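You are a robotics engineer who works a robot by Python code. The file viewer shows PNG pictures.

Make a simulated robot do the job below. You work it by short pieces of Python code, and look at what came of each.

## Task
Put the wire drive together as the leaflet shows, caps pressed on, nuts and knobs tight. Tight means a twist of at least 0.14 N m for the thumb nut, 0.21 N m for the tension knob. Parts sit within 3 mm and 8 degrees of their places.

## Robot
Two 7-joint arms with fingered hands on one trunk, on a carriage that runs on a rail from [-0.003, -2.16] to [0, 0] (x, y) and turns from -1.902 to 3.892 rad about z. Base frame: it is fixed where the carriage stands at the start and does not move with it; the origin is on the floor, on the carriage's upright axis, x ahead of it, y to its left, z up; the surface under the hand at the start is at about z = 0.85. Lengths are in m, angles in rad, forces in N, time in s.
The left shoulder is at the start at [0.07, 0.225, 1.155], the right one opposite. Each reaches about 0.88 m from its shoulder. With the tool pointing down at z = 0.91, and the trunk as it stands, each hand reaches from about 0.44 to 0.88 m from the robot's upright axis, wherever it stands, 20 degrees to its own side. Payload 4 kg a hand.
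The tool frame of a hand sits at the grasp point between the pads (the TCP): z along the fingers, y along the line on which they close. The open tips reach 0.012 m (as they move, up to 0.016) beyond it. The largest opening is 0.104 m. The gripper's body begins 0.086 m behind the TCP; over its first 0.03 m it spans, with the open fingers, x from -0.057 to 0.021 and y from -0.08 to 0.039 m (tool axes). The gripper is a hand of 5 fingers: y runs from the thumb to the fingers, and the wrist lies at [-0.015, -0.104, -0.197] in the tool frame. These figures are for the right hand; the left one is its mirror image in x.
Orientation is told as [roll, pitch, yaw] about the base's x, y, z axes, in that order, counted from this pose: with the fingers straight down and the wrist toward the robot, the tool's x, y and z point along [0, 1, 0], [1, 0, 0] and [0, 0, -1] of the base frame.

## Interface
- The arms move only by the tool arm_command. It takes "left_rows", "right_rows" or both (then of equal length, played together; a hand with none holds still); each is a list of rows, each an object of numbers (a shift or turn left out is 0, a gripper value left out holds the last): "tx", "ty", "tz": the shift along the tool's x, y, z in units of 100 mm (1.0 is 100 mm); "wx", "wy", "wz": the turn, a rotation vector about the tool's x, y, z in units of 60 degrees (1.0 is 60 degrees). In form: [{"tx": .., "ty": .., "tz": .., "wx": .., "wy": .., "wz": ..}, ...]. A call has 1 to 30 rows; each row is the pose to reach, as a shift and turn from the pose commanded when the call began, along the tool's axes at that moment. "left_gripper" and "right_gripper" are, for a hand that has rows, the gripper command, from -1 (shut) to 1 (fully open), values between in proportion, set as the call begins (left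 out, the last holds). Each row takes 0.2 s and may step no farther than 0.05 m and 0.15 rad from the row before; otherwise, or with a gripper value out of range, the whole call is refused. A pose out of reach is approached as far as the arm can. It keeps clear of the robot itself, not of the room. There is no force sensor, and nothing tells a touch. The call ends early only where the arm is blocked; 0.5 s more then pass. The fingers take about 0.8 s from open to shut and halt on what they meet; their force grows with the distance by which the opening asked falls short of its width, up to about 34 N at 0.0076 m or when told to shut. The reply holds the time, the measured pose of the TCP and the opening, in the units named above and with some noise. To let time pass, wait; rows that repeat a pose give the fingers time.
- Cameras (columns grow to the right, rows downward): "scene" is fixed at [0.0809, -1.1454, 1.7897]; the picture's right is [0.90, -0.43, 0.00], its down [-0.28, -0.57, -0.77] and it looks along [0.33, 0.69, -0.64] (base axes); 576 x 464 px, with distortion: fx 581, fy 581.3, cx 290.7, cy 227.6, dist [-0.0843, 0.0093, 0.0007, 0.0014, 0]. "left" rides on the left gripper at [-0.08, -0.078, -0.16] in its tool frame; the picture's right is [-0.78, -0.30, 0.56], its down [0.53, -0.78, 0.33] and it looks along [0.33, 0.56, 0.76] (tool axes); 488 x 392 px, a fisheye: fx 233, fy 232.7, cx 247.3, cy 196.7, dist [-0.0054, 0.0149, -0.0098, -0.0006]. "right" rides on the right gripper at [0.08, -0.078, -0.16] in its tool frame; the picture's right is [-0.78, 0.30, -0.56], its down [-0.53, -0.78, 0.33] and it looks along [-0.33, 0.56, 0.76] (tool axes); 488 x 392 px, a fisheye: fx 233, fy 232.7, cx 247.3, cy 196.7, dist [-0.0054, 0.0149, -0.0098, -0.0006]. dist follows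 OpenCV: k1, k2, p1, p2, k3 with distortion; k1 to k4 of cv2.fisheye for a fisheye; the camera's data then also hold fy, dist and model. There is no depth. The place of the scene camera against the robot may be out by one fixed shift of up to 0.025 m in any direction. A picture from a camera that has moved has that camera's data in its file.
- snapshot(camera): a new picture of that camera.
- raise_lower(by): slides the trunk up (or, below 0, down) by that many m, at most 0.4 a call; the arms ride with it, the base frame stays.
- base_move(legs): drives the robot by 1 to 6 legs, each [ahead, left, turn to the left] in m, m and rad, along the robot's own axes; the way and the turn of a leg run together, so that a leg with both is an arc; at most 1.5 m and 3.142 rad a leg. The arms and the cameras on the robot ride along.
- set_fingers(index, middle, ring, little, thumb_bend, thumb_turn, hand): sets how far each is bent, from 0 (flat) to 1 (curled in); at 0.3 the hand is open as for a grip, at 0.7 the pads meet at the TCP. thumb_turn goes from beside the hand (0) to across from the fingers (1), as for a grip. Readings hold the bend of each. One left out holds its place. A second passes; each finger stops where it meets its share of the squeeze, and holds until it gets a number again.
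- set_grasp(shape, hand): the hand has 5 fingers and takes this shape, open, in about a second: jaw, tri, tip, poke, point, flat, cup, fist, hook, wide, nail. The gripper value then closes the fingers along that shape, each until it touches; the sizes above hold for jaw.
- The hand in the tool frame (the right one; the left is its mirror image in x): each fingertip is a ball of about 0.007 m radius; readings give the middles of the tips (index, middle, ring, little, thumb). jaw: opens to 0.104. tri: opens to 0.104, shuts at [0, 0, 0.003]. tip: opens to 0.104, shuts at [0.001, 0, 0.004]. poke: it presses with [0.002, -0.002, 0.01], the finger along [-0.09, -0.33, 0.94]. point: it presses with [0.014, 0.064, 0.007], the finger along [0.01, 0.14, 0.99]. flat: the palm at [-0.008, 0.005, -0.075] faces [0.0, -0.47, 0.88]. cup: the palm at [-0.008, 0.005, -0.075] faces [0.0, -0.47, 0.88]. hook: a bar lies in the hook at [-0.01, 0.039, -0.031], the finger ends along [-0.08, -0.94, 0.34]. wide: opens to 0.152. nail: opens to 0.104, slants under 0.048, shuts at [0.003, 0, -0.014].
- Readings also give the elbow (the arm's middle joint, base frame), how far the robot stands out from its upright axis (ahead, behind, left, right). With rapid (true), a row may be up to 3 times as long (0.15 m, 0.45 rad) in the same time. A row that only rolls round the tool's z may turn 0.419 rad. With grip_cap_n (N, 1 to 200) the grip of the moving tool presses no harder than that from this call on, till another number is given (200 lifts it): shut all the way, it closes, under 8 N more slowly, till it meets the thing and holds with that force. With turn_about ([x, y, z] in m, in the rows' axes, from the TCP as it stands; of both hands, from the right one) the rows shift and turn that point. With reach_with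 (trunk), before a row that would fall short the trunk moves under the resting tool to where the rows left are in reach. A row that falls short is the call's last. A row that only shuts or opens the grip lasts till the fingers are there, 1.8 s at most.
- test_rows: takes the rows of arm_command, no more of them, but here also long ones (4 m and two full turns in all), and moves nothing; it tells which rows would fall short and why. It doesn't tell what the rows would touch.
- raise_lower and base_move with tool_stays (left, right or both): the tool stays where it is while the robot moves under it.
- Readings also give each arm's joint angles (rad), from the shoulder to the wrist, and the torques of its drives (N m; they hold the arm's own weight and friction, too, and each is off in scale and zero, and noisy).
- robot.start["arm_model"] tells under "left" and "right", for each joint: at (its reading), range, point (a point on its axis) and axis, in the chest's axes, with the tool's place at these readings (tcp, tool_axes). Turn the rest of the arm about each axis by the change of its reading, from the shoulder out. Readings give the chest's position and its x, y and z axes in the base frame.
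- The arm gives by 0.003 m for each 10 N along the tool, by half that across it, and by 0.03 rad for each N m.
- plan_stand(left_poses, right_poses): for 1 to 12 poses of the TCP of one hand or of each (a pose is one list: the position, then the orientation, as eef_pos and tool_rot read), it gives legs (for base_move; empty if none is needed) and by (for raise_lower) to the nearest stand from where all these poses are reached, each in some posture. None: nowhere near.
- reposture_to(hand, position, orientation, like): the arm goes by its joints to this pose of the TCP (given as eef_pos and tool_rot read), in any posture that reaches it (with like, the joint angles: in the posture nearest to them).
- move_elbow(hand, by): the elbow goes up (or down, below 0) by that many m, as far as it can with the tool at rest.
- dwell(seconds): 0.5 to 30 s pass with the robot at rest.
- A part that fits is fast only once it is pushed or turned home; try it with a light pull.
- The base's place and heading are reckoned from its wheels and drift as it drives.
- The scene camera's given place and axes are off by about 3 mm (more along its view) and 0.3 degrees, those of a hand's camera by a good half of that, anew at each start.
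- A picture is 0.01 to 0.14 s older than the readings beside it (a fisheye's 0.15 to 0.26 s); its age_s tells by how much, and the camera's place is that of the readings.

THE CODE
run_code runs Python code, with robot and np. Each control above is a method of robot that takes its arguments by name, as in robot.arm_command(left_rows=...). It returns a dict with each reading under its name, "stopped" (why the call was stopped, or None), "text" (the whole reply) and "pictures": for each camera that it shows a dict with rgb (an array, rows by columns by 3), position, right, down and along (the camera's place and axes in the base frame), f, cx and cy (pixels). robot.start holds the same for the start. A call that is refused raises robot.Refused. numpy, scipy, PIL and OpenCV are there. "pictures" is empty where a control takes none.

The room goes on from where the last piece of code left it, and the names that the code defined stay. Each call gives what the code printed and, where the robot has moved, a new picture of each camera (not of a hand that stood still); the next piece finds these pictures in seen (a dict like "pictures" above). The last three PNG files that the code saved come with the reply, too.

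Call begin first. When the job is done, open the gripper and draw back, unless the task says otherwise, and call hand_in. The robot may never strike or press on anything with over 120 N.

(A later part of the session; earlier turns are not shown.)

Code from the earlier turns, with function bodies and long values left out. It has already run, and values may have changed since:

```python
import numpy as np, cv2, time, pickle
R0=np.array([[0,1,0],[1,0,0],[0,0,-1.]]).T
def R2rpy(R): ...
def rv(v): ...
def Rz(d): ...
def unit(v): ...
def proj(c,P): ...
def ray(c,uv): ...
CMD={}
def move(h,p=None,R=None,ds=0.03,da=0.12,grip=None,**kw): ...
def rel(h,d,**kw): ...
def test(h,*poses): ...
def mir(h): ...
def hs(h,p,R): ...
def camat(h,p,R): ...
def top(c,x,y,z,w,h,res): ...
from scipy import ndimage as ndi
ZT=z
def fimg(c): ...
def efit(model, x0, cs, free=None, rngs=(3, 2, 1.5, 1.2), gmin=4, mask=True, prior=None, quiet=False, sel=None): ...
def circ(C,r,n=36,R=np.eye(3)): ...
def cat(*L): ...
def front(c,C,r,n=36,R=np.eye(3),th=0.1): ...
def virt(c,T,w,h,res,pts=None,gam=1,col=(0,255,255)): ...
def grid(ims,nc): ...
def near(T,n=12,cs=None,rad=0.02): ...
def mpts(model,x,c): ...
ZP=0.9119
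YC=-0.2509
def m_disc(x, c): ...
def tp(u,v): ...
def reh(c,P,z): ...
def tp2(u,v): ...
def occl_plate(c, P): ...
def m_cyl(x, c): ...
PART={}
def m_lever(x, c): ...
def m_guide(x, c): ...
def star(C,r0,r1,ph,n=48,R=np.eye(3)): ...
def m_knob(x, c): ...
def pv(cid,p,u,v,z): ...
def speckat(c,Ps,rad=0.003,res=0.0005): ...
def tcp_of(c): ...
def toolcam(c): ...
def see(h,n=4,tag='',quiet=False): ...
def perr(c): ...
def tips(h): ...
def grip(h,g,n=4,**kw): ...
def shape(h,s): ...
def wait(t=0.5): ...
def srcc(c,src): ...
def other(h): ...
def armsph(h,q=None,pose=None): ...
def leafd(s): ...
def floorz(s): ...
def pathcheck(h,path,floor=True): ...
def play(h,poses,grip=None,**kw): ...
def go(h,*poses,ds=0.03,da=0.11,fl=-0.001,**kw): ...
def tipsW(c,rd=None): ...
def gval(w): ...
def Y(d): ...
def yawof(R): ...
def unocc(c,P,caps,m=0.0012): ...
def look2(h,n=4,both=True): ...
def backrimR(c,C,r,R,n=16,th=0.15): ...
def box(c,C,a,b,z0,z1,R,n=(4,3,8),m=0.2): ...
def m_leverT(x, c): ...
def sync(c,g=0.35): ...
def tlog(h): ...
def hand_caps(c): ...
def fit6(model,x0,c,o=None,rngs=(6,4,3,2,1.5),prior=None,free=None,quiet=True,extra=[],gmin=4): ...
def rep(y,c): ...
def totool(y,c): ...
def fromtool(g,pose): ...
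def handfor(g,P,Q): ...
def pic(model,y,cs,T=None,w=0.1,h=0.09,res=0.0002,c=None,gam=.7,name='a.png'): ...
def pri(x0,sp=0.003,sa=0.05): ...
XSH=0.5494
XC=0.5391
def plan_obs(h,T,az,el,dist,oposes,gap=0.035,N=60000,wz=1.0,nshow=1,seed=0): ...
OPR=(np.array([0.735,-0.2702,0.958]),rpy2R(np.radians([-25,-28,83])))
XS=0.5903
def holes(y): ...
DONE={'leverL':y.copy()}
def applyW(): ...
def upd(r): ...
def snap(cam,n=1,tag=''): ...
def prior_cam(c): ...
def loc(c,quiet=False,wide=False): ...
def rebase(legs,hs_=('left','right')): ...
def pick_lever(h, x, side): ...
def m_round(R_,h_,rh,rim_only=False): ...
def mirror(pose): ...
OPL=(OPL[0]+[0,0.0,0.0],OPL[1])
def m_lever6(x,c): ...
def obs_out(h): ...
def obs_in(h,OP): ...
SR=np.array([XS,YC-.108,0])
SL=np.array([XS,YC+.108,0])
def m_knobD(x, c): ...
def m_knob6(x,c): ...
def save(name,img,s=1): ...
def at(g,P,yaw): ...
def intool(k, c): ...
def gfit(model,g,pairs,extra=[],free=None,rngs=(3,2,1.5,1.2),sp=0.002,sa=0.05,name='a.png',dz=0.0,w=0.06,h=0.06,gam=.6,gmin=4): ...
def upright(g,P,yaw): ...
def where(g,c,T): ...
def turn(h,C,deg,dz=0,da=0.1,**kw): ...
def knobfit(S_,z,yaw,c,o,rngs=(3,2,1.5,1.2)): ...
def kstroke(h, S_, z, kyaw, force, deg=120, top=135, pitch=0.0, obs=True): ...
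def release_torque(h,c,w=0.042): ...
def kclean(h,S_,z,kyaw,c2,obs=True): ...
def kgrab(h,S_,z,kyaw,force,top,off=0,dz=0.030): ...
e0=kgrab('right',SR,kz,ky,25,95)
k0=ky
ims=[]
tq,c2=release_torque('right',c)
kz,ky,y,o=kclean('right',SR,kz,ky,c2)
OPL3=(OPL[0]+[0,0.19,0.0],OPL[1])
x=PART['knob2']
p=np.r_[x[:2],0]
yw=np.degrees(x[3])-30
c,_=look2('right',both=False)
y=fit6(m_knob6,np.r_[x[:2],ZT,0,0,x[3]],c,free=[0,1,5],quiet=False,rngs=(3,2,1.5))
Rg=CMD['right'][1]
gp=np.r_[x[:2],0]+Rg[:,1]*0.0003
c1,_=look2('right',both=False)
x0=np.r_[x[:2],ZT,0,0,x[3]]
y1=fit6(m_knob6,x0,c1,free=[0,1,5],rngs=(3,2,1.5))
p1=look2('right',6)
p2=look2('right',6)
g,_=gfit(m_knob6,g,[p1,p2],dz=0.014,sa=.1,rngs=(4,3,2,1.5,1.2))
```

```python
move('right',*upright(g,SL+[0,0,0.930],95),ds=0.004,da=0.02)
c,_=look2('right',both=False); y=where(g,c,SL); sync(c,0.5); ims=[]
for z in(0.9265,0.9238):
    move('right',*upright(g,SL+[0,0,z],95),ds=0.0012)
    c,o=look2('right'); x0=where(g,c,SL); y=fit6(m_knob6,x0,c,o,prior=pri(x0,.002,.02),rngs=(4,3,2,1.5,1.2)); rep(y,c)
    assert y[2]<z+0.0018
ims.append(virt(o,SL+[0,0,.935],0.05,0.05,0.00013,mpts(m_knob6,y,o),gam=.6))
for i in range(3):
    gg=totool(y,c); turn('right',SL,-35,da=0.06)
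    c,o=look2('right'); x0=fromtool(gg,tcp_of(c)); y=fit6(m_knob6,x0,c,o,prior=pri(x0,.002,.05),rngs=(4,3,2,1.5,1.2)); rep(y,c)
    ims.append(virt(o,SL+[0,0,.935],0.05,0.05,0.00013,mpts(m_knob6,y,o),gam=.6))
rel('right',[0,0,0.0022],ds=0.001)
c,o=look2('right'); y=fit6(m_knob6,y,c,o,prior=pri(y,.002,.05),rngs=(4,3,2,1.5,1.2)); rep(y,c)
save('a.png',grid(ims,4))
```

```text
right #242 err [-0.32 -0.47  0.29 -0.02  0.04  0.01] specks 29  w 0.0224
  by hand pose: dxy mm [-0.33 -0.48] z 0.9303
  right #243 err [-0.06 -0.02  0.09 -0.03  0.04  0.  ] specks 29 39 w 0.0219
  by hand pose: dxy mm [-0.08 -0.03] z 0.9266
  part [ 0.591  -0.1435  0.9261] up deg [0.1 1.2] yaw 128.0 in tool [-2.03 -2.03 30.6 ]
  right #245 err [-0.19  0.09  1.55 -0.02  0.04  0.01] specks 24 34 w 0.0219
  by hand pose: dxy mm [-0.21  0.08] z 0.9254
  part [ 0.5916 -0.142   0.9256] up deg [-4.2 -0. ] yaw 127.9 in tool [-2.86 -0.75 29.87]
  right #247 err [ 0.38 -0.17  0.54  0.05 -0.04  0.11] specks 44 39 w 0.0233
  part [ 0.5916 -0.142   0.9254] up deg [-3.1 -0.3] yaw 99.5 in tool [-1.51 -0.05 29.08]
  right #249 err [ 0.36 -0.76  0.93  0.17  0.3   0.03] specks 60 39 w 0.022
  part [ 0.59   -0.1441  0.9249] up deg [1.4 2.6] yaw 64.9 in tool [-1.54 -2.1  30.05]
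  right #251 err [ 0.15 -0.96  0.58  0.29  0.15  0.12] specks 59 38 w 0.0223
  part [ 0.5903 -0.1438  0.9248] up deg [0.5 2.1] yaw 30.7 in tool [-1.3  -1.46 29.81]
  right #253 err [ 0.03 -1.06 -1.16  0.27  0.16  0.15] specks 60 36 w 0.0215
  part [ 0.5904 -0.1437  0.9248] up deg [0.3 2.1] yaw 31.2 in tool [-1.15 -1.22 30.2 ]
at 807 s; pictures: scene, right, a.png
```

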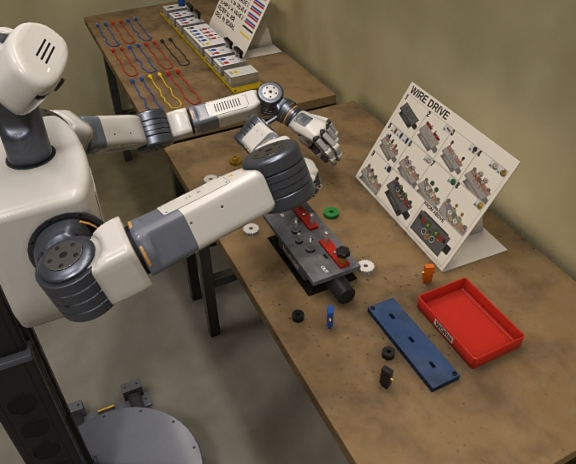

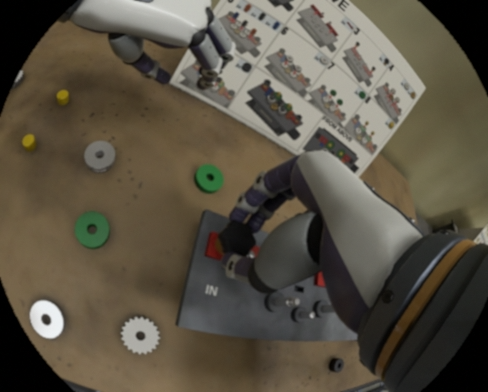

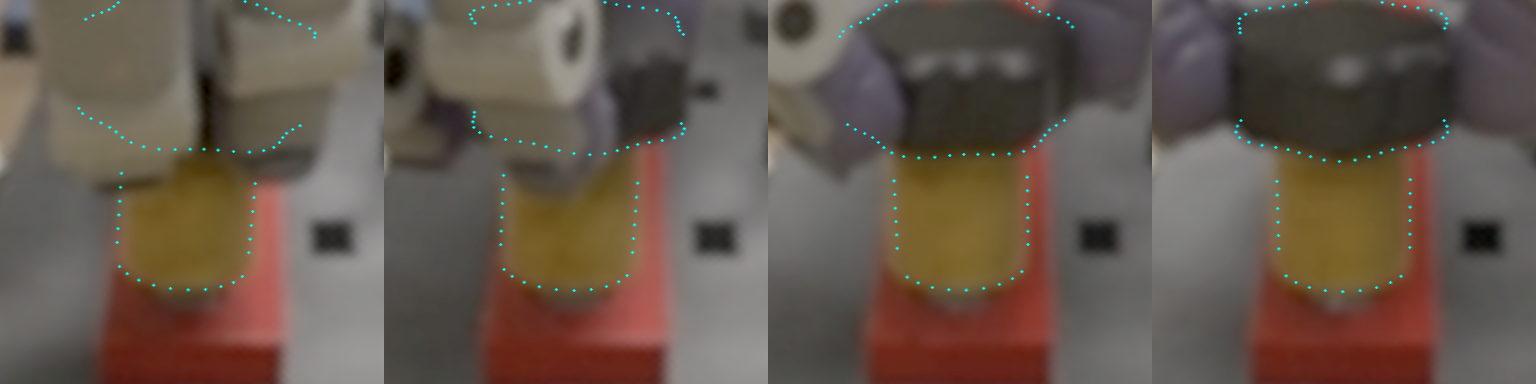

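```python
print(test('right',(SL+[0,0,.955],Y(60)),(SL+[0,0,.955],Y(125))).split('\n')[0])
kz,ky,y=knobfit(SL,0.9248,31,c,o)
for i in range(16):
    st=122-((122-(ky+30))%60); deg=int(min(120,st+15))
    k0=ky; kz,ky,y,c,o=kstroke('right',SL,kz,ky,16,deg=deg,pitch=0.00125,top=122)
    if k0-ky<deg-22 or kz<0.9200: break
pic(m_knob6,y,[c,o],T=y[:3]+[0,0,.014],w=0.06,h=0.06,res=0.00016,c=c,gam=.6)
```

```text
every row is in reach
  right #255 err [-0.03 -1.45  0.03  0.15 -0.01  0.02] specks 56 41 w 0.0202
   stroke: z 0.9248 -> 0.9243  knob turned 69.0 of 77  w0 0.0208 [-0.97, 0.54, 0.11]
  right #257 err [-0.48 -1.06 -0.19  0.03  0.32 -0.04] specks 54 39 w 0.023
   stroke: z 0.9243 -> 0.9242  knob turned 119.5 of 120  w0 0.0233 [-1.36, 0.23, 0.19]
  right #259 err [-0.71 -1.04 -0.31  0.17  0.04 -0.21] specks 53 38 w 0.0218
   stroke: z 0.9242 -> 0.9240  knob turned 110.6 of 120  w0 0.0225 [-1.39, 0.4, 0.18]
  right #261 err [ 0.19 -0.87  0.17  0.07  0.06 -0.16] specks 57 36 w 0.0208
   stroke: z 0.9240 -> 0.9236  knob turned 68.4 of 77  w0 0.0203 [-0.88, 0.12, 0.07]
  right #263 err [ 0.22 -1.06  0.01  0.29  0.1  -0.02] specks 52 40 w 0.022
   stroke: z 0.9236 -> 0.9231  knob turned 113.9 of 120  w0 0.0211 [-0.93, 0.2, 0.02]
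  right #265 err [-0.15 -1.49 -0.41 -0.    0.32  0.  ] specks 53 38 w 0.0228
   stroke: z 0.9231 -> 0.9231  knob turned 111.8 of 120  w0 0.0234 [-1.08, 0.54, 0.09]
  right #267 err [ 0.37 -1.   -0.06  0.12  0.31  0.08] specks 57 39 w 0.0234
   stroke: z 0.9231 -> 0.9227  knob turned 82.4 of 83  w0 0.0234 [-0.87, 0.06, 0.06]
  right #269 err [-0.25 -1.11  0.57  0.19  0.11  0.06] specks 53 39 w 0.0226
   stroke: z 0.9227 -> 0.9222  knob turned 116.1 of 120  w0 0.0210 [-0.94, 0.06, 0.05]
  right #271 err [ 0.13 -0.71 -0.06 -0.12  0.1   0.14] specks 55 40 w 0.0207
   stroke: z 0.9222 -> 0.9218  knob turned 114.4 of 120  w0 0.0225 [-0.83, -0.02, -0.01]
  right #273 err [ 0.58 -1.4   0.01  0.27 -0.03  0.32] specks 51 39 w 0.0186
   stroke: z 0.9218 -> 0.9215  knob turned 111.1 of 120  w0 0.0203 [-0.86, 0.27, 0.06]
  right #275 err [ 0.09 -0.95  0.34  0.2   0.23  0.06] specks 55 39 w 0.0214
   stroke: z 0.9215 -> 0.9211  knob turned 73.4 of 79  w0 0.0224 [-0.85, 0.04, 0.07]
  right #277 err [ 0.34 -0.97  0.02  0.2   0.1   0.16] specks 54 39 w 0.0207
   stroke: z 0.9211 -> 0.9208  knob turned 115.5 of 120  w0 0.0213 [-0.9, 0.12, 0.04]
  right #279 err [ 0.47 -0.38  0.36  0.22  0.18 -0.1 ] specks 48 37 w 0.0203
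   stroke: z 0.9208 -> 0.9204  knob turned 116.2 of 120  w0 0.0211 [-0.83, 0.13, 0.03]
  right #281 err [-0.73 -2.26 -0.04 -0.11 -0.02  0.6 ] specks 50 36 w 0.0196
   stroke: z 0.9204 -> 0.9204  knob turned 93.8 of 120  w0 0.0203 [-1.08, 0.47, 0.38]
at 991 s; pictures: scene, right, a.png
```

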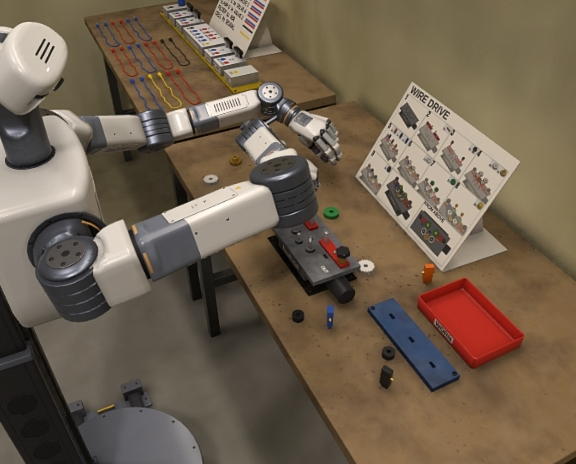

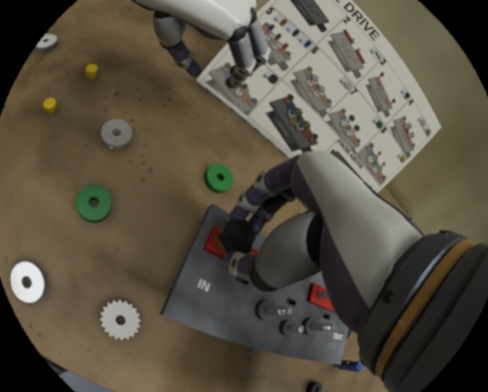

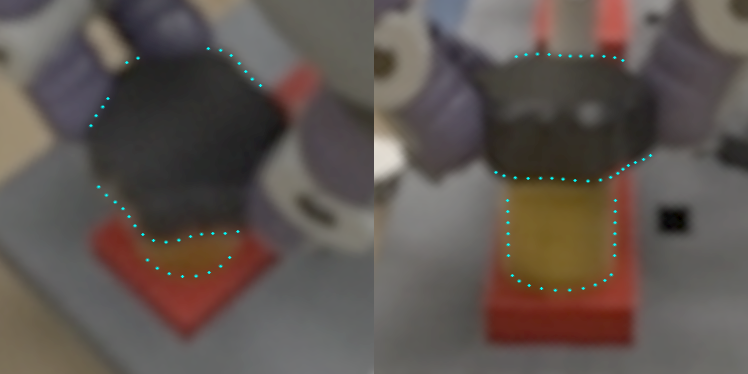

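```python
tq,c2=release_torque('right',c); kz,ky,y,o=kclean('right',SL,kz,ky,c2)
for rep_ in range(3):
    e0=kgrab('right',SL,kz,ky,25,100); k0=ky
    for i in range(7):
        turn('right',SL,-11,da=0.05); c,o=look2('right',3)
        z2,ky,y=knobfit(SL,kz,ky-3,c,o); tw=np.radians(perr(c)[5]-e0[5])/0.03; print('   knob %.1f z %.4f twist~%.2f'%(k0-ky,z2,tw))
        if tw>0.42: break
    tq,c2=release_torque('right',c); kz,ky,y,o=kclean('right',SL,kz,ky,c2); print('   => turned %.1f'%(k0-ky))
    if tq>0.36: break
pic(m_knob6,y,[c2,o],T=y[:3]+[0,0,.014],w=0.06,h=0.06,res=0.00016,c=c2,gam=.6)
```

```text
spring-back: mm [-0.79 -1.13 -0.31] deg [ 0.09 -0.08  0.42]  twist 0.24 N m
   open-hand fit: z 0.9203 yaw -1383.0
  right #286 err [-3.65  0.21 -0.    0.04  0.28  0.77] specks 31 38 w 0.0206
   knob 3.6 z 0.9198 twist~0.50
   spring-back: mm [-3.44  0.48  0.01] deg [0.05 0.1  0.74]  twist 0.43 N m
   open-hand fit: z 0.9198 yaw -1386.5
   => turned 3.4
at 1003 s; pictures: scene, right, a.png
```

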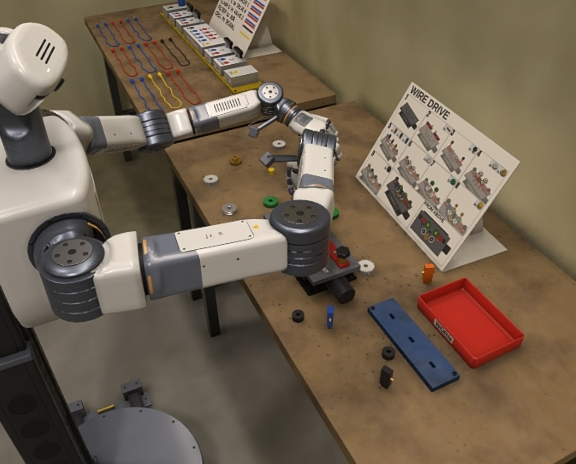

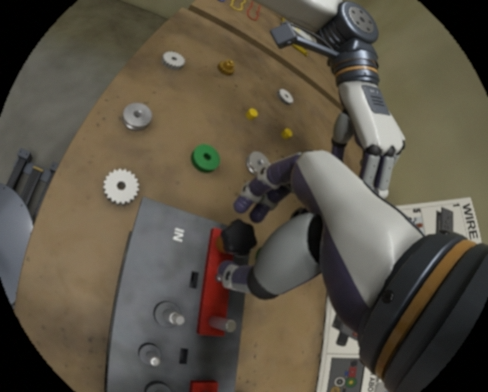

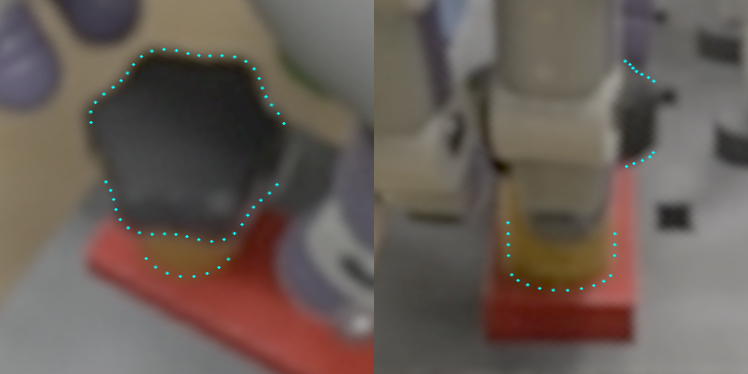

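```python
e0=kgrab('right',SL,kz,ky,25,70); k0=ky; print(e0.round(2))
for i in range(7):
    turn('right',SL,-9,da=0.05); c,o=look2('right',3)
    z2,ky,y=knobfit(SL,kz,ky-2,c,o); tw=np.radians(perr(c)[5]-e0[5])/0.03; print('   knob %.1f z %.4f twist~%.2f'%(k0-ky,z2,tw))
    if tw>0.52 or (tw>0.38 and k0-ky>12): break
tq,c2=release_torque('right',c); kz,ky,y,o=kclean('right',SL,kz,ky,c2); print('   => turned %.1f'%(k0-ky))
```

```text
[ 0.07 -0.38  0.37  0.11  0.07 -0.03]
  right #291 err [ 0.39 -0.03  0.22  0.22 -0.07 -0.02] specks 45 39 w 0.02
   knob 0.5 z 0.9204 twist~0.01
  right #293 err [-0.03 -1.52 -0.26  0.1  -0.13  0.48] specks 53 37 w 0.0196
   knob 0.1 z 0.9204 twist~0.30
  right #295 err [-0.13 -2.86 -0.01  0.1  -0.08  0.34] specks 50 39 w 0.0184
   knob 2.8 z 0.9202 twist~0.21
  right #297 err [-0.57 -3.28 -0.14 -0.1  -0.07  0.65] specks 51 37 w 0.0182
   knob 11.4 z 0.9201 twist~0.40
  right #299 err [-0.87 -2.76 -0.07 -0.11 -0.01  0.65] specks 54 38 w 0.0183
   knob 16.8 z 0.9199 twist~0.39
   spring-back: mm [-0.99 -1.76 -0.48] deg [-0.15 -0.03  0.68]  twist 0.40 N m
   open-hand fit: z 0.9200 yaw -1403.9
   => turned 17.5
at 1019 s; pictures: scene, right
```

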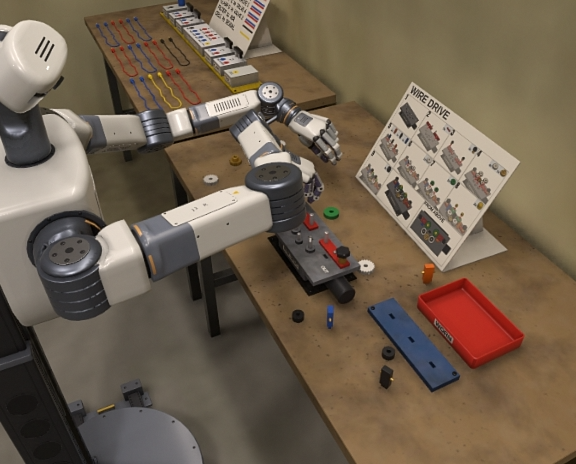

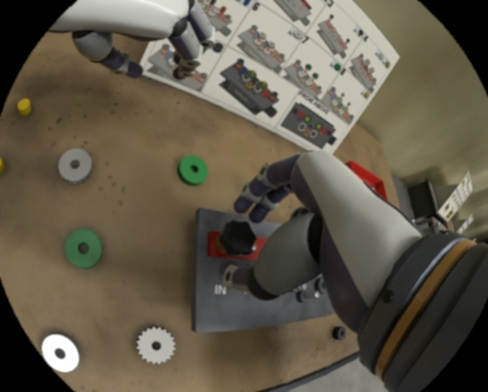

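```python
DONE['knobL']=(kz,ky)
rel('right',[0,0,0.06],ds=0.012)
go('right',([0.62,-0.36,1.01],Y(0))); ca,_=look2('right',both=False); sync(ca)
go('left',(CMD['left'][0]+[0,0.03,0.06],OPL[1]),([0.62,-0.10,1.02],Y(0))); cb,_=look2('left',both=False); sync(cb)
def teeth(c,C,r,R=np.eye(3),Ns=range(14,28),caps=None):
    P,T,u=circ(C,r,360,R); uv=proj(c,P).astype(np.float32); v=cv2.remap(fimg(c),uv[None,:,0],uv[None,:,1],cv2.INTER_CUBIC)[0].mean(1)
    w=np.ones(360) if caps is None else unocc(c,P,caps,0.002).astype(float)
    d=c['position']-P; w=w*((u*d).sum(1)<0.25*np.linalg.norm(d,axis=1))
    v=v-ndi.uniform_filter1d(v*w,17,mode='wrap')/ndi.uniform_filter1d(w,17,mode='wrap').clip(.05); a=np.radians(np.arange(360))
    return {N:(v*w*np.exp(1j*N*a)).sum()/w.sum() for N in Ns}
for n,r,zz in(('gear1',.02,.86),('gear2',.02,.86),('gear3',.02,.86),('gear4',.02,.86),('pinion',.0162,.86)):
    C=np.r_[PART[n][:2],zz]; cs=[k for k in near(C,30) if occl_plate(k,C+np.array([[-.02,0,0],[0,0,0]])).all()][:4]; out=[]
    for k in cs:
        f=teeth(k,C,r); N=max(f,key=lambda N:abs(f[N])); out.append((N,round(abs(f[N]),1),round(np.degrees(np.angle(f[N]))/N,1)))
    print(n,out)
for n,s in(('leverL',1),('leverR',-1)):
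    x0=np.r_[XS,YC+s*.076,ZP+.0072,0,0,-s*np.pi/2]; y=efit(m_lever6,x0,[ca,cb],[0,1,2,5],rngs=(3,2,1.5,1.2)); DONE[n]=y; print(n,'pin',y[:3]+rv(y[3:])@[.04,0,0])
save('a.png',grid([top(k,0.566,YC,0.92,0.3,0.14,0.00025) for k in(ca,cb)],1))
```

```text
right #303 err [-0.07 -0.75  0.26  0.05 -0.13 -0.11] specks 80  w 0.0436
  left #304 err [ 0.51 -0.05  0.71 -0.15  0.11 -0.16] specks 58  w 0.0308
gear1 [(20, np.float64(19.0), np.float64(-1.5)), (20, np.float64(12.7), np.float64(-1.6)), (20, np.float64(14.7), np.float64(-1.6)), (20, np.float64(7.8), np.float64(-1.6))]
gear2 [(20, np.float64(6.5), np.float64(4.5)), (20, np.float64(2.4), np.float64(4.7)), (20, np.float64(3.8), np.float64(4.4)), (20, np.float64(2.4), np.float64(4.6))]
gear3 [(20, np.float64(19.7), np.float64(7.6)), (20, np.float64(15.5), np.float64(7.7)), (20, np.float64(8.9), np.float64(7.6)), (20, np.float64(12.0), np.float64(7.8))]
gear4 [(20, np.float64(10.0), np.float64(-5.0)), (20, np.float64(15.1), np.float64(-5.0)), (20, np.float64(10.1), np.float64(-5.0)), (20, np.float64(6.5), np.float64(-5.0))]
pinion [(17, np.float64(3.2), np.float64(-1.6)), (17, np.float64(7.5), np.float64(-1.8)), (17, np.float64(12.6), np.float64(-1.8)), (17, np.float64(1.2), np.float64(-2.0))]
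  fit [ 0.59   -0.175   0.9196  0.      0.     -1.564 ] n 137 views 2 mad 0.22
leverL pin [ 0.5903 -0.215   0.9196]
  fit [ 0.59   -0.3265  0.9199  0.      0.      1.5737] n 132 views 2 mad 0.16
leverR pin [ 0.5899 -0.2865  0.9199]
at 1028 s; pictures: scene, right, left, a.png
```

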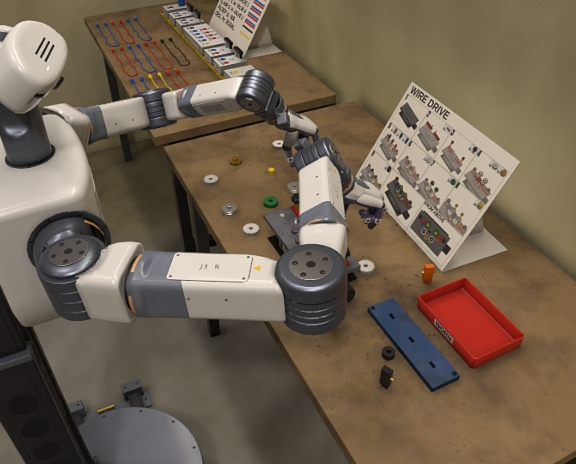

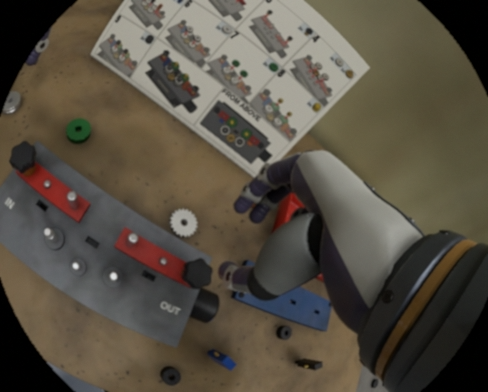

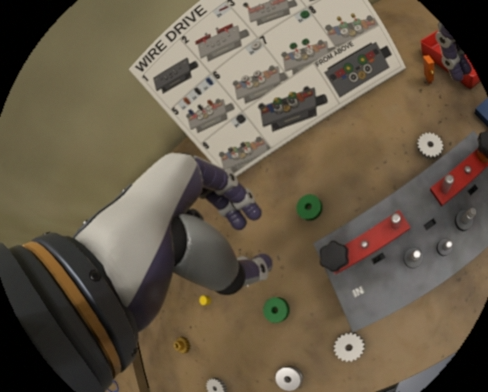

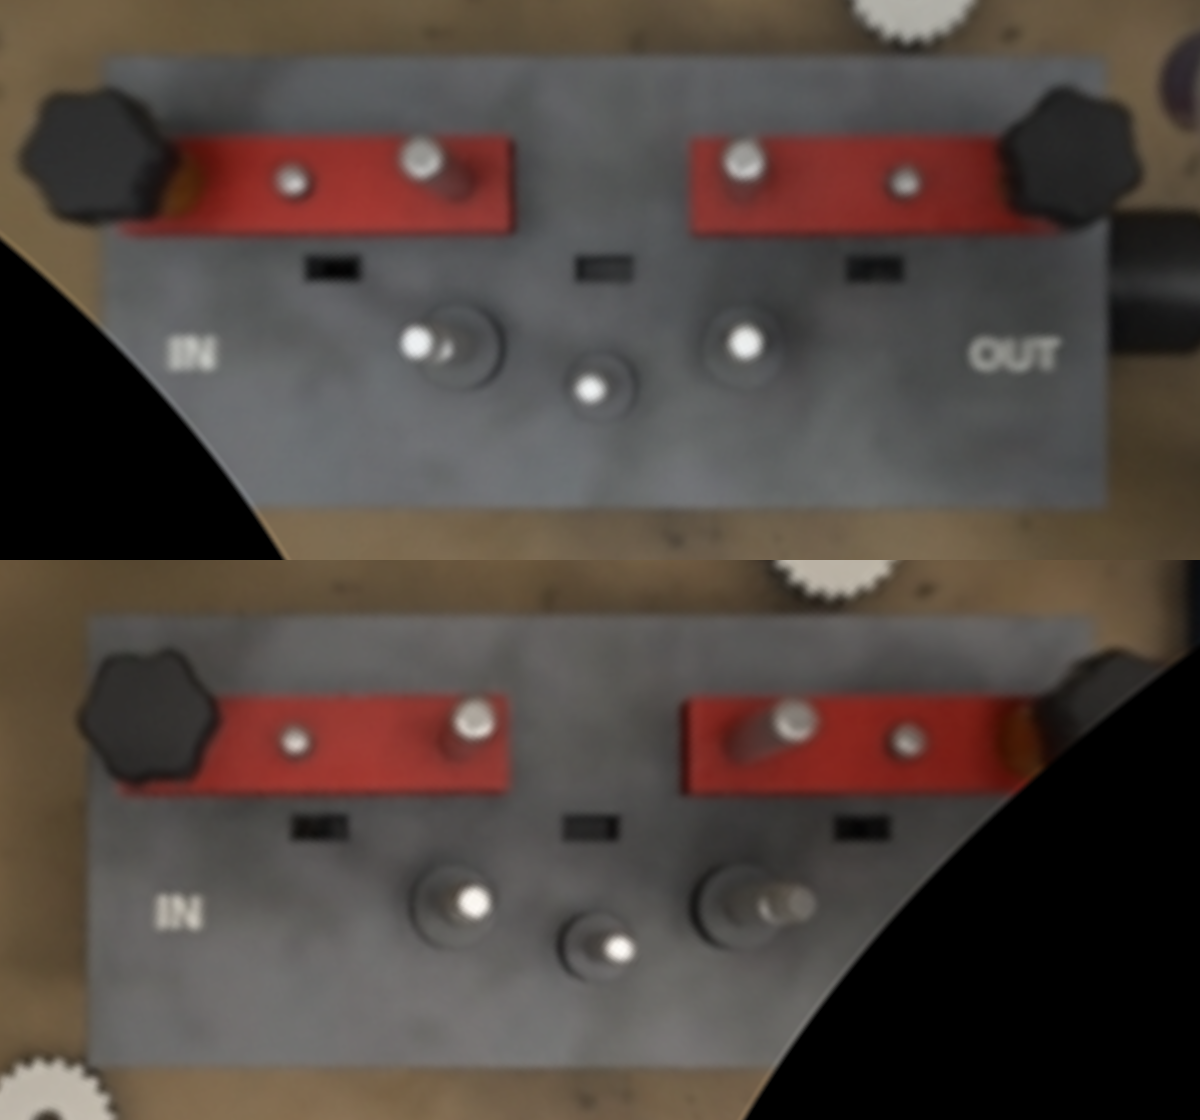

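```python
src=r'''
def m_round(R_,h_,rh,n=60):
    def m(x,c): # centre of the top face, rotvec
        R=rv(x[3:6]); C=x[:3]; el=unit(c['position']-C)@R[:,2]; L=[circ(C,R_,n,R)[:2]]
        P,T,v=front(c,C+R@[0,0,-h_],R_,n*2//3,R,th=0.3); L+=[(P,T,v)]
        if rh>0: L.append(circ(C,rh,24,R)[:2]+(np.full(24,el>0.42),))
        return cat(*L)
    return m
M_GEAR=m_round(0.0199,0.0097,0.0047,67)
M_CAP=m_round(0.0089,0.0128,0,44)
def pick_round(h,model,P,yaw,wopen,force,tcpz=0.0122,off=0.0,lift=0.012,pre=0.94,gam=.8):
    # P: centre of the top face on the table
    P=np.array(P[:3],float); Rg=Y(yaw); p=np.r_[P[:2],0]
    grip(h,gval(wopen),n=1)
    go(h,(p+[0,0,1.0],Rg)); move(h,p+[0,0,pre],ds=0.02); move(h,p+[0,0,0.89],ds=0.012)
    c,_=look2(h,both=False); sync(c,0.6)
    y=fit6(model,np.r_[P,0,0,0],c,free=[0,1],rngs=(4,3,2,1.5)); print('  found',(y[:2]-P[:2])*1e3); assert np.linalg.norm(y[:2]-P[:2])<0.002
    gp=np.r_[(y[:2]+P[:2])/2,0]+Rg[:,1]*off
    move(h,gp+[0,0,ZT+tcpz+0.004],ds=0.008); move(h,gp+[0,0,ZT+tcpz],ds=0.002)
    grip(h,-1,n=1,grip_cap_n=force); wait(1.5); tlog(h)
    c1,_=look2(h,both=False); y1=fit6(model,np.r_[P,0,0,0],c1,free=[0,1],rngs=(5,3,2,1.5)); rep(y1,c1); g=totool(y1,c1)
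    rel(h,[0,0,lift],ds=0.003); c2,_=look2(h,both=False); tlog(h)
    x0=fromtool(g,tcp_of(c2)); y2=fit6(model,x0,c2,prior=pri(x0,0.001,0.04),rngs=(4,3,2,1.5)); rep(y2,c2)
    save('a.png',grid([virt(k,tcp_of(k)[0]+tcp_of(k)[1]@g[0],0.08,0.07,0.00018,mpts(model,yy,k),gam=gam) for k,yy in((c1,y1),(c2,y2))],2))
    return g,c2
'''
open('lib16.py','w').write(src); exec(src)
go('right',([0.62,-0.50,1.06],R0))
g,c=pick_round('left',M_GEAR,PART['gear3'],45,0.054,8)
```

```text
left #305 err [ 0.18  0.44  0.76  0.3  -0.21  0.2 ] specks 35  w 0.0527
  found [0.4431 0.0327]
  t 1040.1 w 32.6 [[-9.6, 22.1, 4.1], [9.8, 22.8, 3.4], [0.9, -24.7, 2.7]]
  left #306 err [ 0.23 -0.18  0.21  0.08 -0.12  0.07] specks 31  w 0.0326
  part [ 0.4834 -0.0973  0.86  ] up deg [0. 0.] yaw 0.0 in tool [0.34 0.05 2.53]
  left #307 err [-0.11 -0.95 -0.13  0.12 -0.12  0.08] specks 34  w 0.0326
  t 1042.5 w 32.6 [[-9.6, 22.1, 4.1], [9.8, 22.8, 3.4], [0.9, -24.7, 2.7]]
  part [ 0.4831 -0.1027  0.8777] up deg [1.  2.2] yaw -0.0 in tool [-2.93 -3.17 -3.49]
at 1042 s; pictures: scene, right, left, a.png
```

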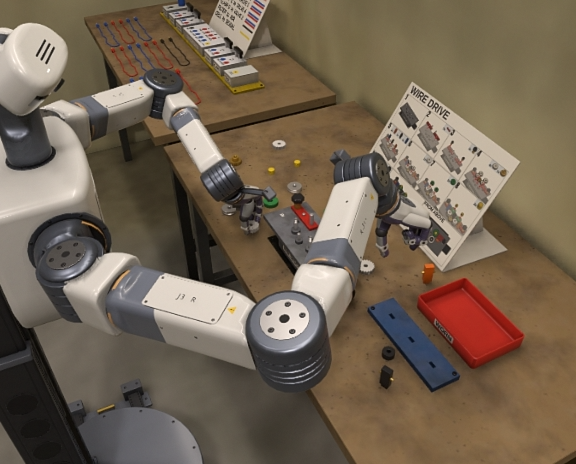

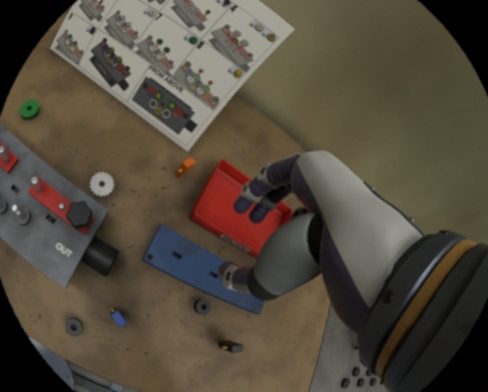

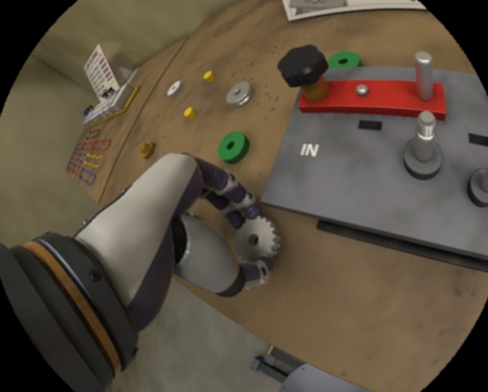

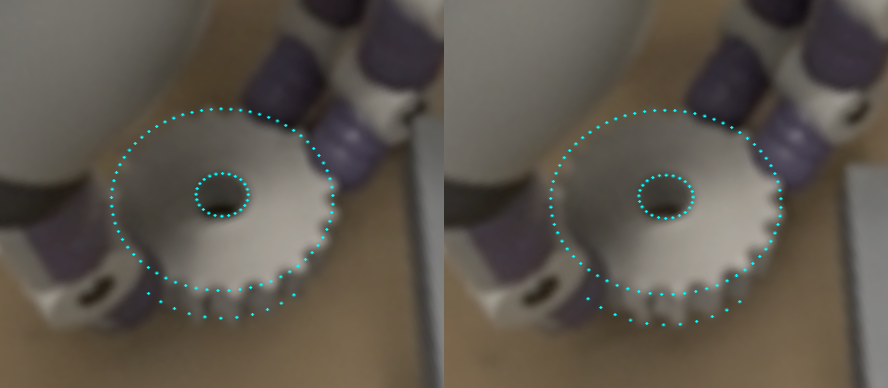

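```python
SHL=np.array([XSH,YC+.036,0]); SHR=np.array([XSH,YC-.036,0]); LPL=np.array([0.5903,-0.2149,0]); LPR=np.array([0.5900,-0.2867,0]); SHC=np.array([XC,YC,0])
rel('left',[0,0,0.11],ds=0.01)
go('left',(SHL+[0,0,0.995],Y(-45)),ds=0.02,da=0.07); move('left',SHL+[0,0,0.972],ds=0.008); tlog('left')
OPR2=(OPR[0]+[-0.01,-0.045,0.003],OPR[1])
obs_in('right',OPR2)
p1=look2('left',6); sync(p1[0],0.5)
g,_=gfit(M_GEAR,g,[p1],dz=-0.004,sa=.1,rngs=(4,3,2,1.5,1.2),gam=.9,name=None)
pic(M_GEAR,fromtool(g,tcp_of(p1[0])),p1,w=0.08,h=0.07,res=0.00012,c=p1[0],gam=.9)
```

```text
t 1051.1 w 32.4 [[-9.6, 22.1, 4.1], [9.8, 22.8, 3.4], [0.9, -24.7, 2.7]]
  left #308 err [ 0.06  0.51  0.52 -0.1  -0.05 -0.09] specks 73 22 w 0.0328
  g [ 0.72 -0.72  3.04] up(tool x,y) deg [-1.9 -0.5] spin 134.3 []
at 1056 s; pictures: scene, right, left, a.png
```

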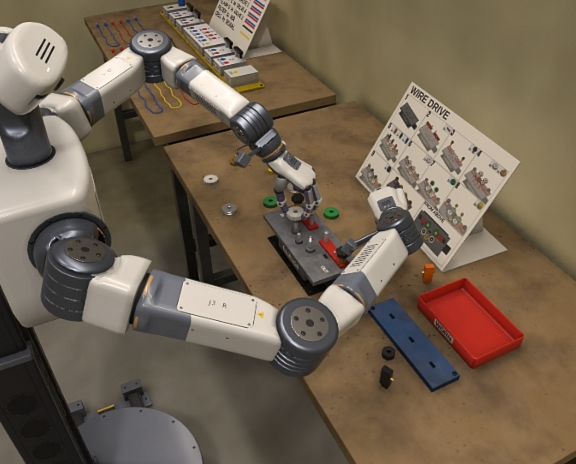

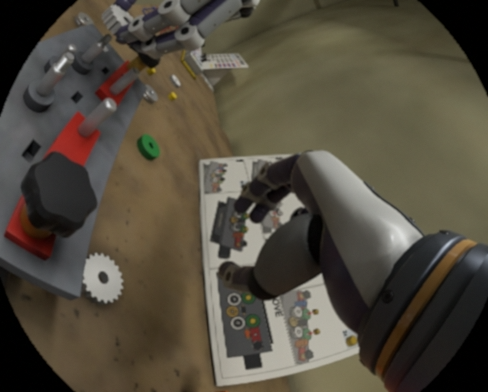

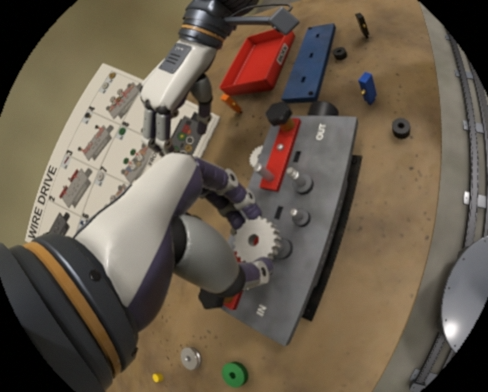

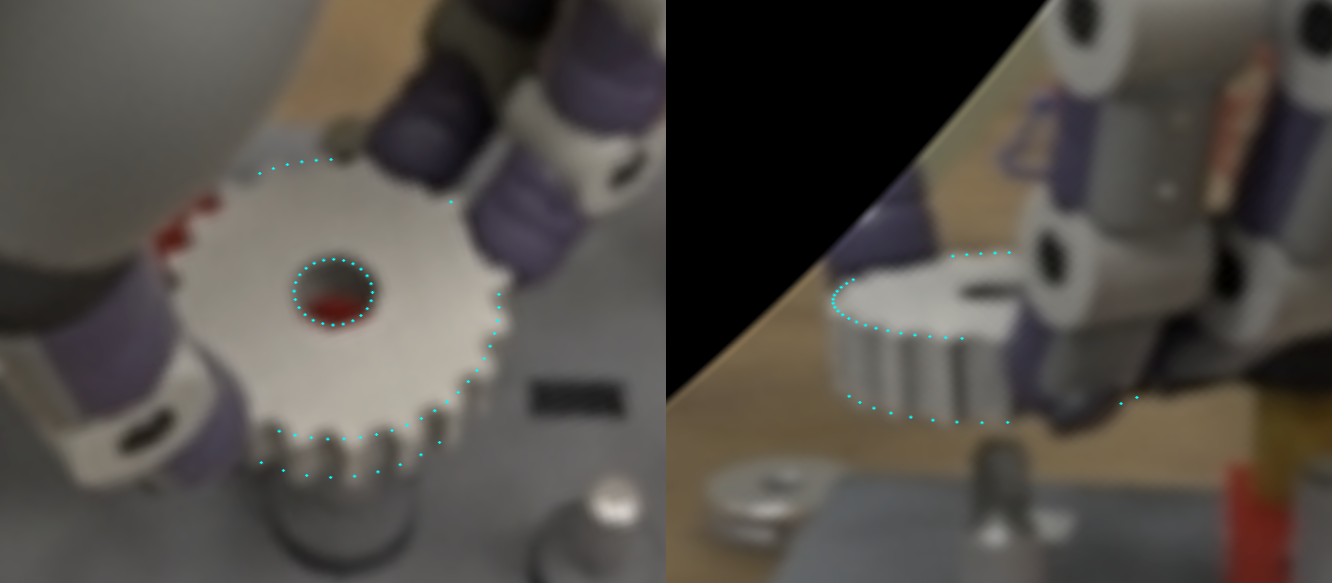

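```python
src=r'''
def toothring(C,r0,r1,N,R,k=4):
    a=np.arange(N*k)*2*np.pi/(N*k); u=np.c_[np.cos(a),np.sin(a),0*a]; f=lambda a:np.c_[np.cos(a),np.sin(a),0*a]*(r0+r1*np.cos(N*a))[:,None]
    T=f(a+1e-4)-f(a-1e-4); T/=np.linalg.norm(T,axis=1)[:,None]; return np.array(C)+f(a)@R.T,T@R.T,u@R.T
def m_gearD(x,c):
    R=rv(x[3:6]); C=x[:3]; el=unit(c['position']-C)@R[:,2]
    P,T,u=toothring(C,x[6],x[7],20,R); H=circ(C,x[8],72,R); A=circ(C,0.0205,60,R); B=front(c,C-R[:,2]*0.0099,0.0205,50,R,th=0.3)
    return cat((P,T,np.full(len(P),el>0.6)),H[:2]+(np.full(72,el>0.42),),A[:2]+(np.full(60,el<=0.6),),(B[0],B[1],B[2]&(el<=0.6)))
def M_GEAR(x,c): return m_gearD(np.r_[x[:6],GD],c)
def aim(h,pose,T,pix):
    p,R=pose; k=camat(h,p,R); u=ray(k,np.array(pix if h=='right' else (494.6-pix[0],pix[1]),float)); d=unit(np.array(T)-k['position'])
    ax=np.cross(u,d); Q=rv(unit(ax)*np.arcsin(np.linalg.norm(ax))); return k['position']+Q@(p-k['position']),Q@R
'''
open('lib17.py','w').write(src); exec(src)
PH={'gear1':-1.55,'gear2':4.5,'gear3':7.7,'gear4':-5.0,'pinion':-1.8}
for n in('gear1','gear3'):
    yy=efit(m_gearD,np.r_[PART[n][:3],0,0,np.radians(PH[n]),.02,.001,.0047],near(PART[n][:3],4),[0,1,2,5,6,7,8],rngs=(2,1.5,1.2))
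GD=yy[6:].copy()
OPR3=aim('right',OPR2,SHL+[0,0,0.945],(120,62)); print(OPR3[0],np.degrees(R2rpy(OPR3[1])),(lambda s,r:(s[:,2]-r-floorz(s)).min())(*hs('right',*OPR3)))
OPR3=(OPR3[0]+[0,0,0.003],OPR3[1])
go('right',OPR3)
g0=(np.array([.00034,.00005,.00253]),Y(45).T@Rz(PH['gear3']))
p1=look2('left',6)
g,_=gfit(M_GEAR,g0,[p1],dz=-0.004,sp=.001,sa=.05,rngs=(2,1.5,1.2),name=None)
pic(M_GEAR,fromtool(g,tcp_of(p1[0])),p1,w=0.07,h=0.06,res=0.00012,c=p1[0],gam=.9)
```

```text
fit [ 0.4682  0.1531  0.86    0.      0.     -0.0277  0.0199  0.0008  0.0048] n 608 views 4 mad 0.08
  fit [ 0.4832 -0.0974  0.8602  0.      0.      0.1343  0.0199  0.0008  0.0048] n 608 views 4 mad 0.07
[ 0.7108 -0.2996  0.9562] [-22.331  -28.3341  87.7286] 0.005622924710016575
  left #310 err [-0.16  0.12  0.39 -0.04 -0.03 -0.05] specks 72 21 w 0.0328
  g [ 0.38 -0.67  2.62] up(tool x,y) deg [-1.4 -1.3] spin 127.5 []
at 1058 s; pictures: scene, right, a.png
```

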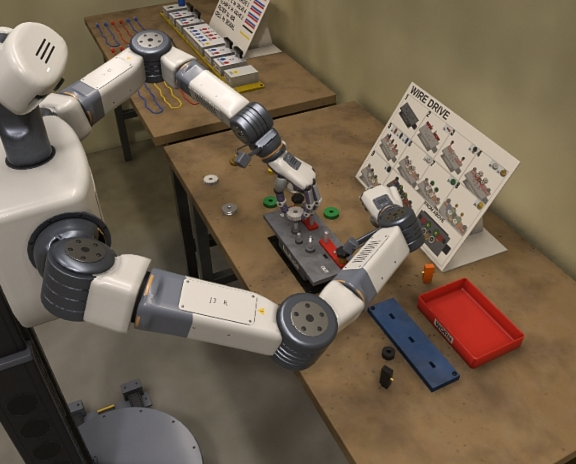

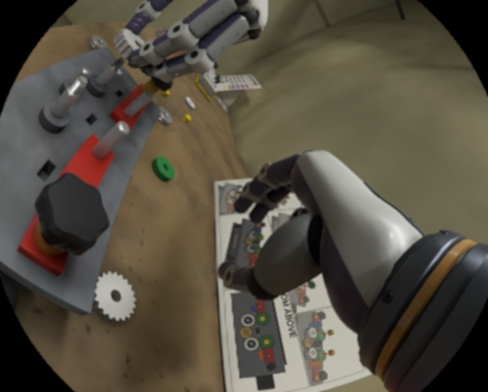

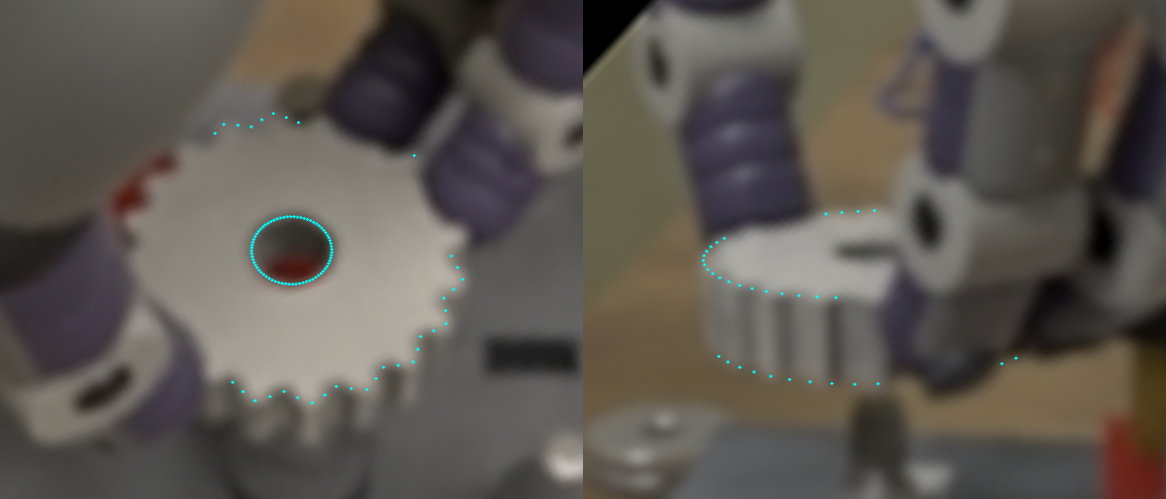

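```python
src=r'''
def upright(g,P,yaw):
    R=Y(yaw); up=R@g[1][:,2]; ax=np.cross(up,[0,0,1.]); n=np.linalg.norm(ax)
    if n>1e-9: R=rv(ax/n*np.arcsin(n))@R
    return np.array(P)-R@g[0],R
def insert(h,model,g,T,yaw,zs,hgt,obs=True,lag=0.0016,gam=.9,w=0.065,ds=0.0012,dsync=0.4):
    # zs: heights of the part's underside; the model's origin is hgt above it
    ims=[]; ok=True; gg=g
    for z in zs:
        move(h,*upright(g,T+[0,0,z+hgt],yaw),ds=ds,da=0.02)
        c,o=look2(h,both=obs); x0=fromtool(gg,tcp_of(c)); y=fit6(model,x0,c,o,prior=pri(x0,.001,.04),rngs=(3,2,1.5,1.2)); gg=totool(y,c)
        Q=rv(y[3:6]); b=y[:3]-Q[:,2]*hgt
        print('   z %.4f: underside %.4f dxy'%(z,b[2]),((b-T)[:2]*1e3).round(2),'tilt',np.degrees(Q[:2,2]).round(1),'yaw %.1f'%np.degrees(np.arctan2(Q[1,0],Q[0,0])))
        ims.append([virt(k,T+[0,0,z+hgt*.6],w,w*.85,w/300,(lambda P:P[unocc(k,P,hand_caps(c))])(mpts(model,y,k)),gam=gam) for k in(c,o) if k is not None])
        if b[2]>z+lag: ok=False; print('   BLOCKED'); break
    ims=ims[-5:]; save('a.png',np.hstack([np.vstack(i) for i in ims]))
    return ok,y,c,o
'''
open('lib18.py','w').write(src); exec(src)
ok,y,c,o=insert('left',M_GEAR,g,SHL,-45,(0.953,0.942,0.936,0.929,0.9212),0.010)
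```

```text
left #312 err [-0.05  0.26  0.01 -0.23 -0.17 -0.1 ] specks 65 24 w 0.0328
   z 0.9530: underside 0.9531 dxy [-0.23  0.04] tilt [-0.1  0.5] yaw -82.1
  left #314 err [-0.2   0.5  -0.32 -0.02  0.29 -0.11] specks 63 22 w 0.0325
   z 0.9420: underside 0.9417 dxy [-0.43  0.14] tilt [0.8 1. ] yaw -83.6
  left #316 err [ 0.02  0.49  0.48 -0.01  0.25 -0.12] specks 64 23 w 0.0318
   z 0.9360: underside 0.9367 dxy [ 0.55 -0.11] tilt [0.3 0.7] yaw -85.4
  left #318 err [-0.33  0.49  0.11 -0.03  0.24 -0.12] specks 61 21 w 0.0316
   z 0.9290: underside 0.9284 dxy [-0.71  0.2 ] tilt [2.2 2.4] yaw -82.1
  left #320 err [-0.17  0.03  0.1  -0.02  0.26 -0.12] specks 65 20 w 0.0316
   z 0.9212: underside 0.9206 dxy [-0.58 -1.36] tilt [2.3 3.4] yaw -83.7
at 1069 s; pictures: scene, left, a.png
```

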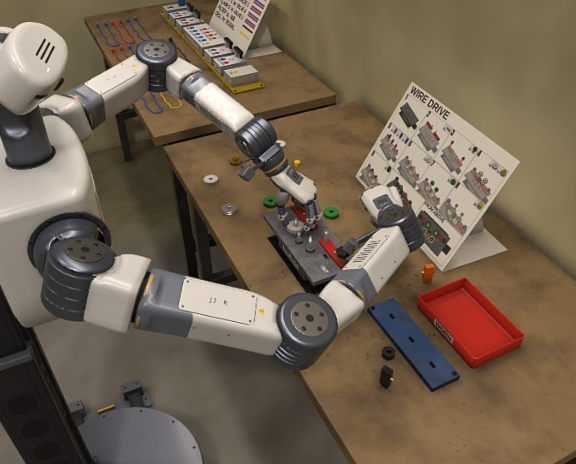

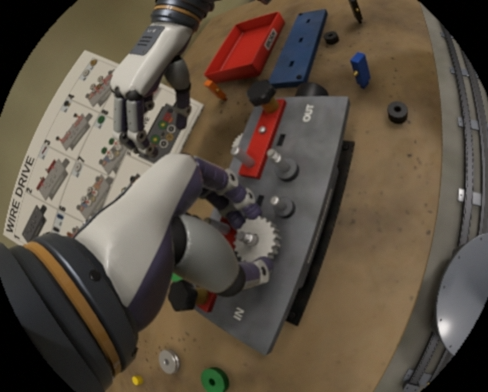

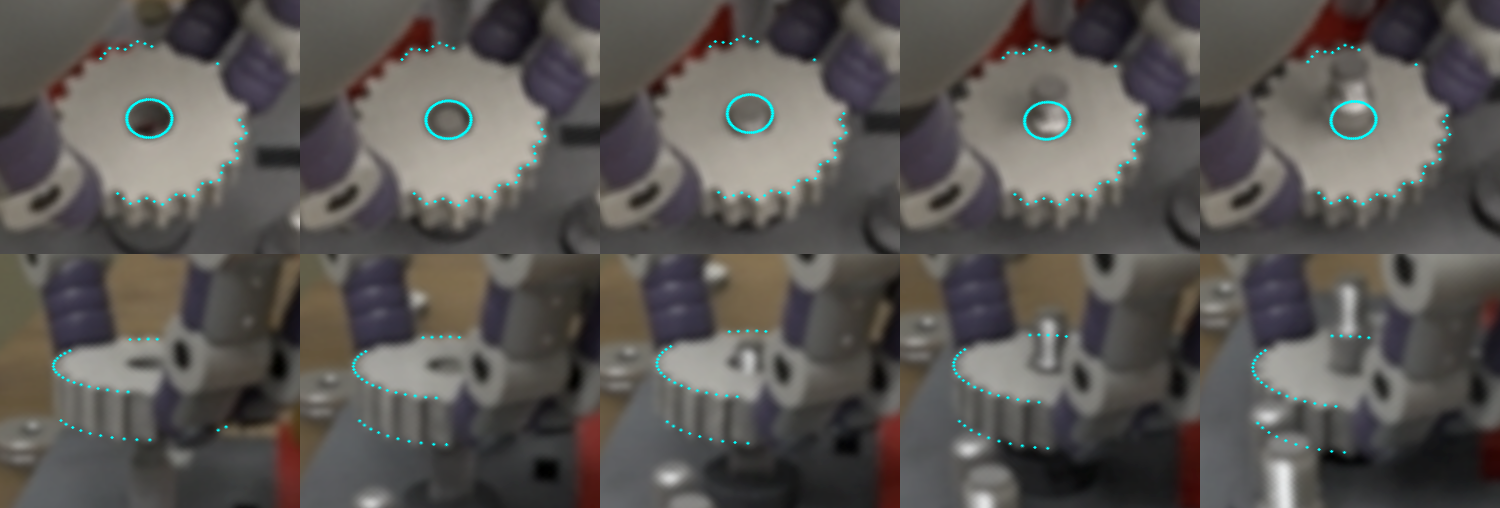

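```python
src=r'''
def M_GEARS(x,c):
    P,T,v=M_GEAR(x,c); v=v.copy(); v[80:152]=False; return P,T,v
def seated_gear(T,cs,ph=None):
    k=cs[0]; C=T+[0,0,0.930]
    if ph is None: ph=np.degrees(np.angle(teeth(k,C,.02,Ns=[20],caps=hand_caps(k))[20]))/20
    y=fit6(M_GEARS,np.r_[C,0,0,np.radians(ph)],cs[0],cs[1] if len(cs)>1 else None,free=[0,1,2,5] if len(cs)>1 else [0,1,5],rngs=(2,1.5,1.2))
    print('  seated gear dxy',((y[:2]-T[:2])*1e3).round(2),'top %.4f phase %.1f'%(y[2],np.degrees(y[5]))); return y
def release(h,w,up=0.06):
    grip(h,gval(w),n=2); rel(h,[0,0,0.02],ds=0.005); rel(h,[0,0,up-0.02],ds=0.012)
'''
open('lib19.py','w').write(src); exec(src)
release('left',0.046); go('left',([0.60,-0.14,1.0],Y(-10)))
c,o=look2('left'); sync(c); y=seated_gear(SHL,[c,o]); PHS={'SL':np.degrees(y[5])}
pic(M_GEARS,y,[c,o],w=0.08,h=0.06,res=0.00016,c=c,gam=.9)
```

```text
left #322 err [ 0.58  0.19 -1.19 -0.17  0.17  0.25] specks 47 20 w 0.0463
  seated gear dxy [-0.19 -0.  ] top 0.9299 phase 6.0
at 1075 s; pictures: scene, left, a.png
```

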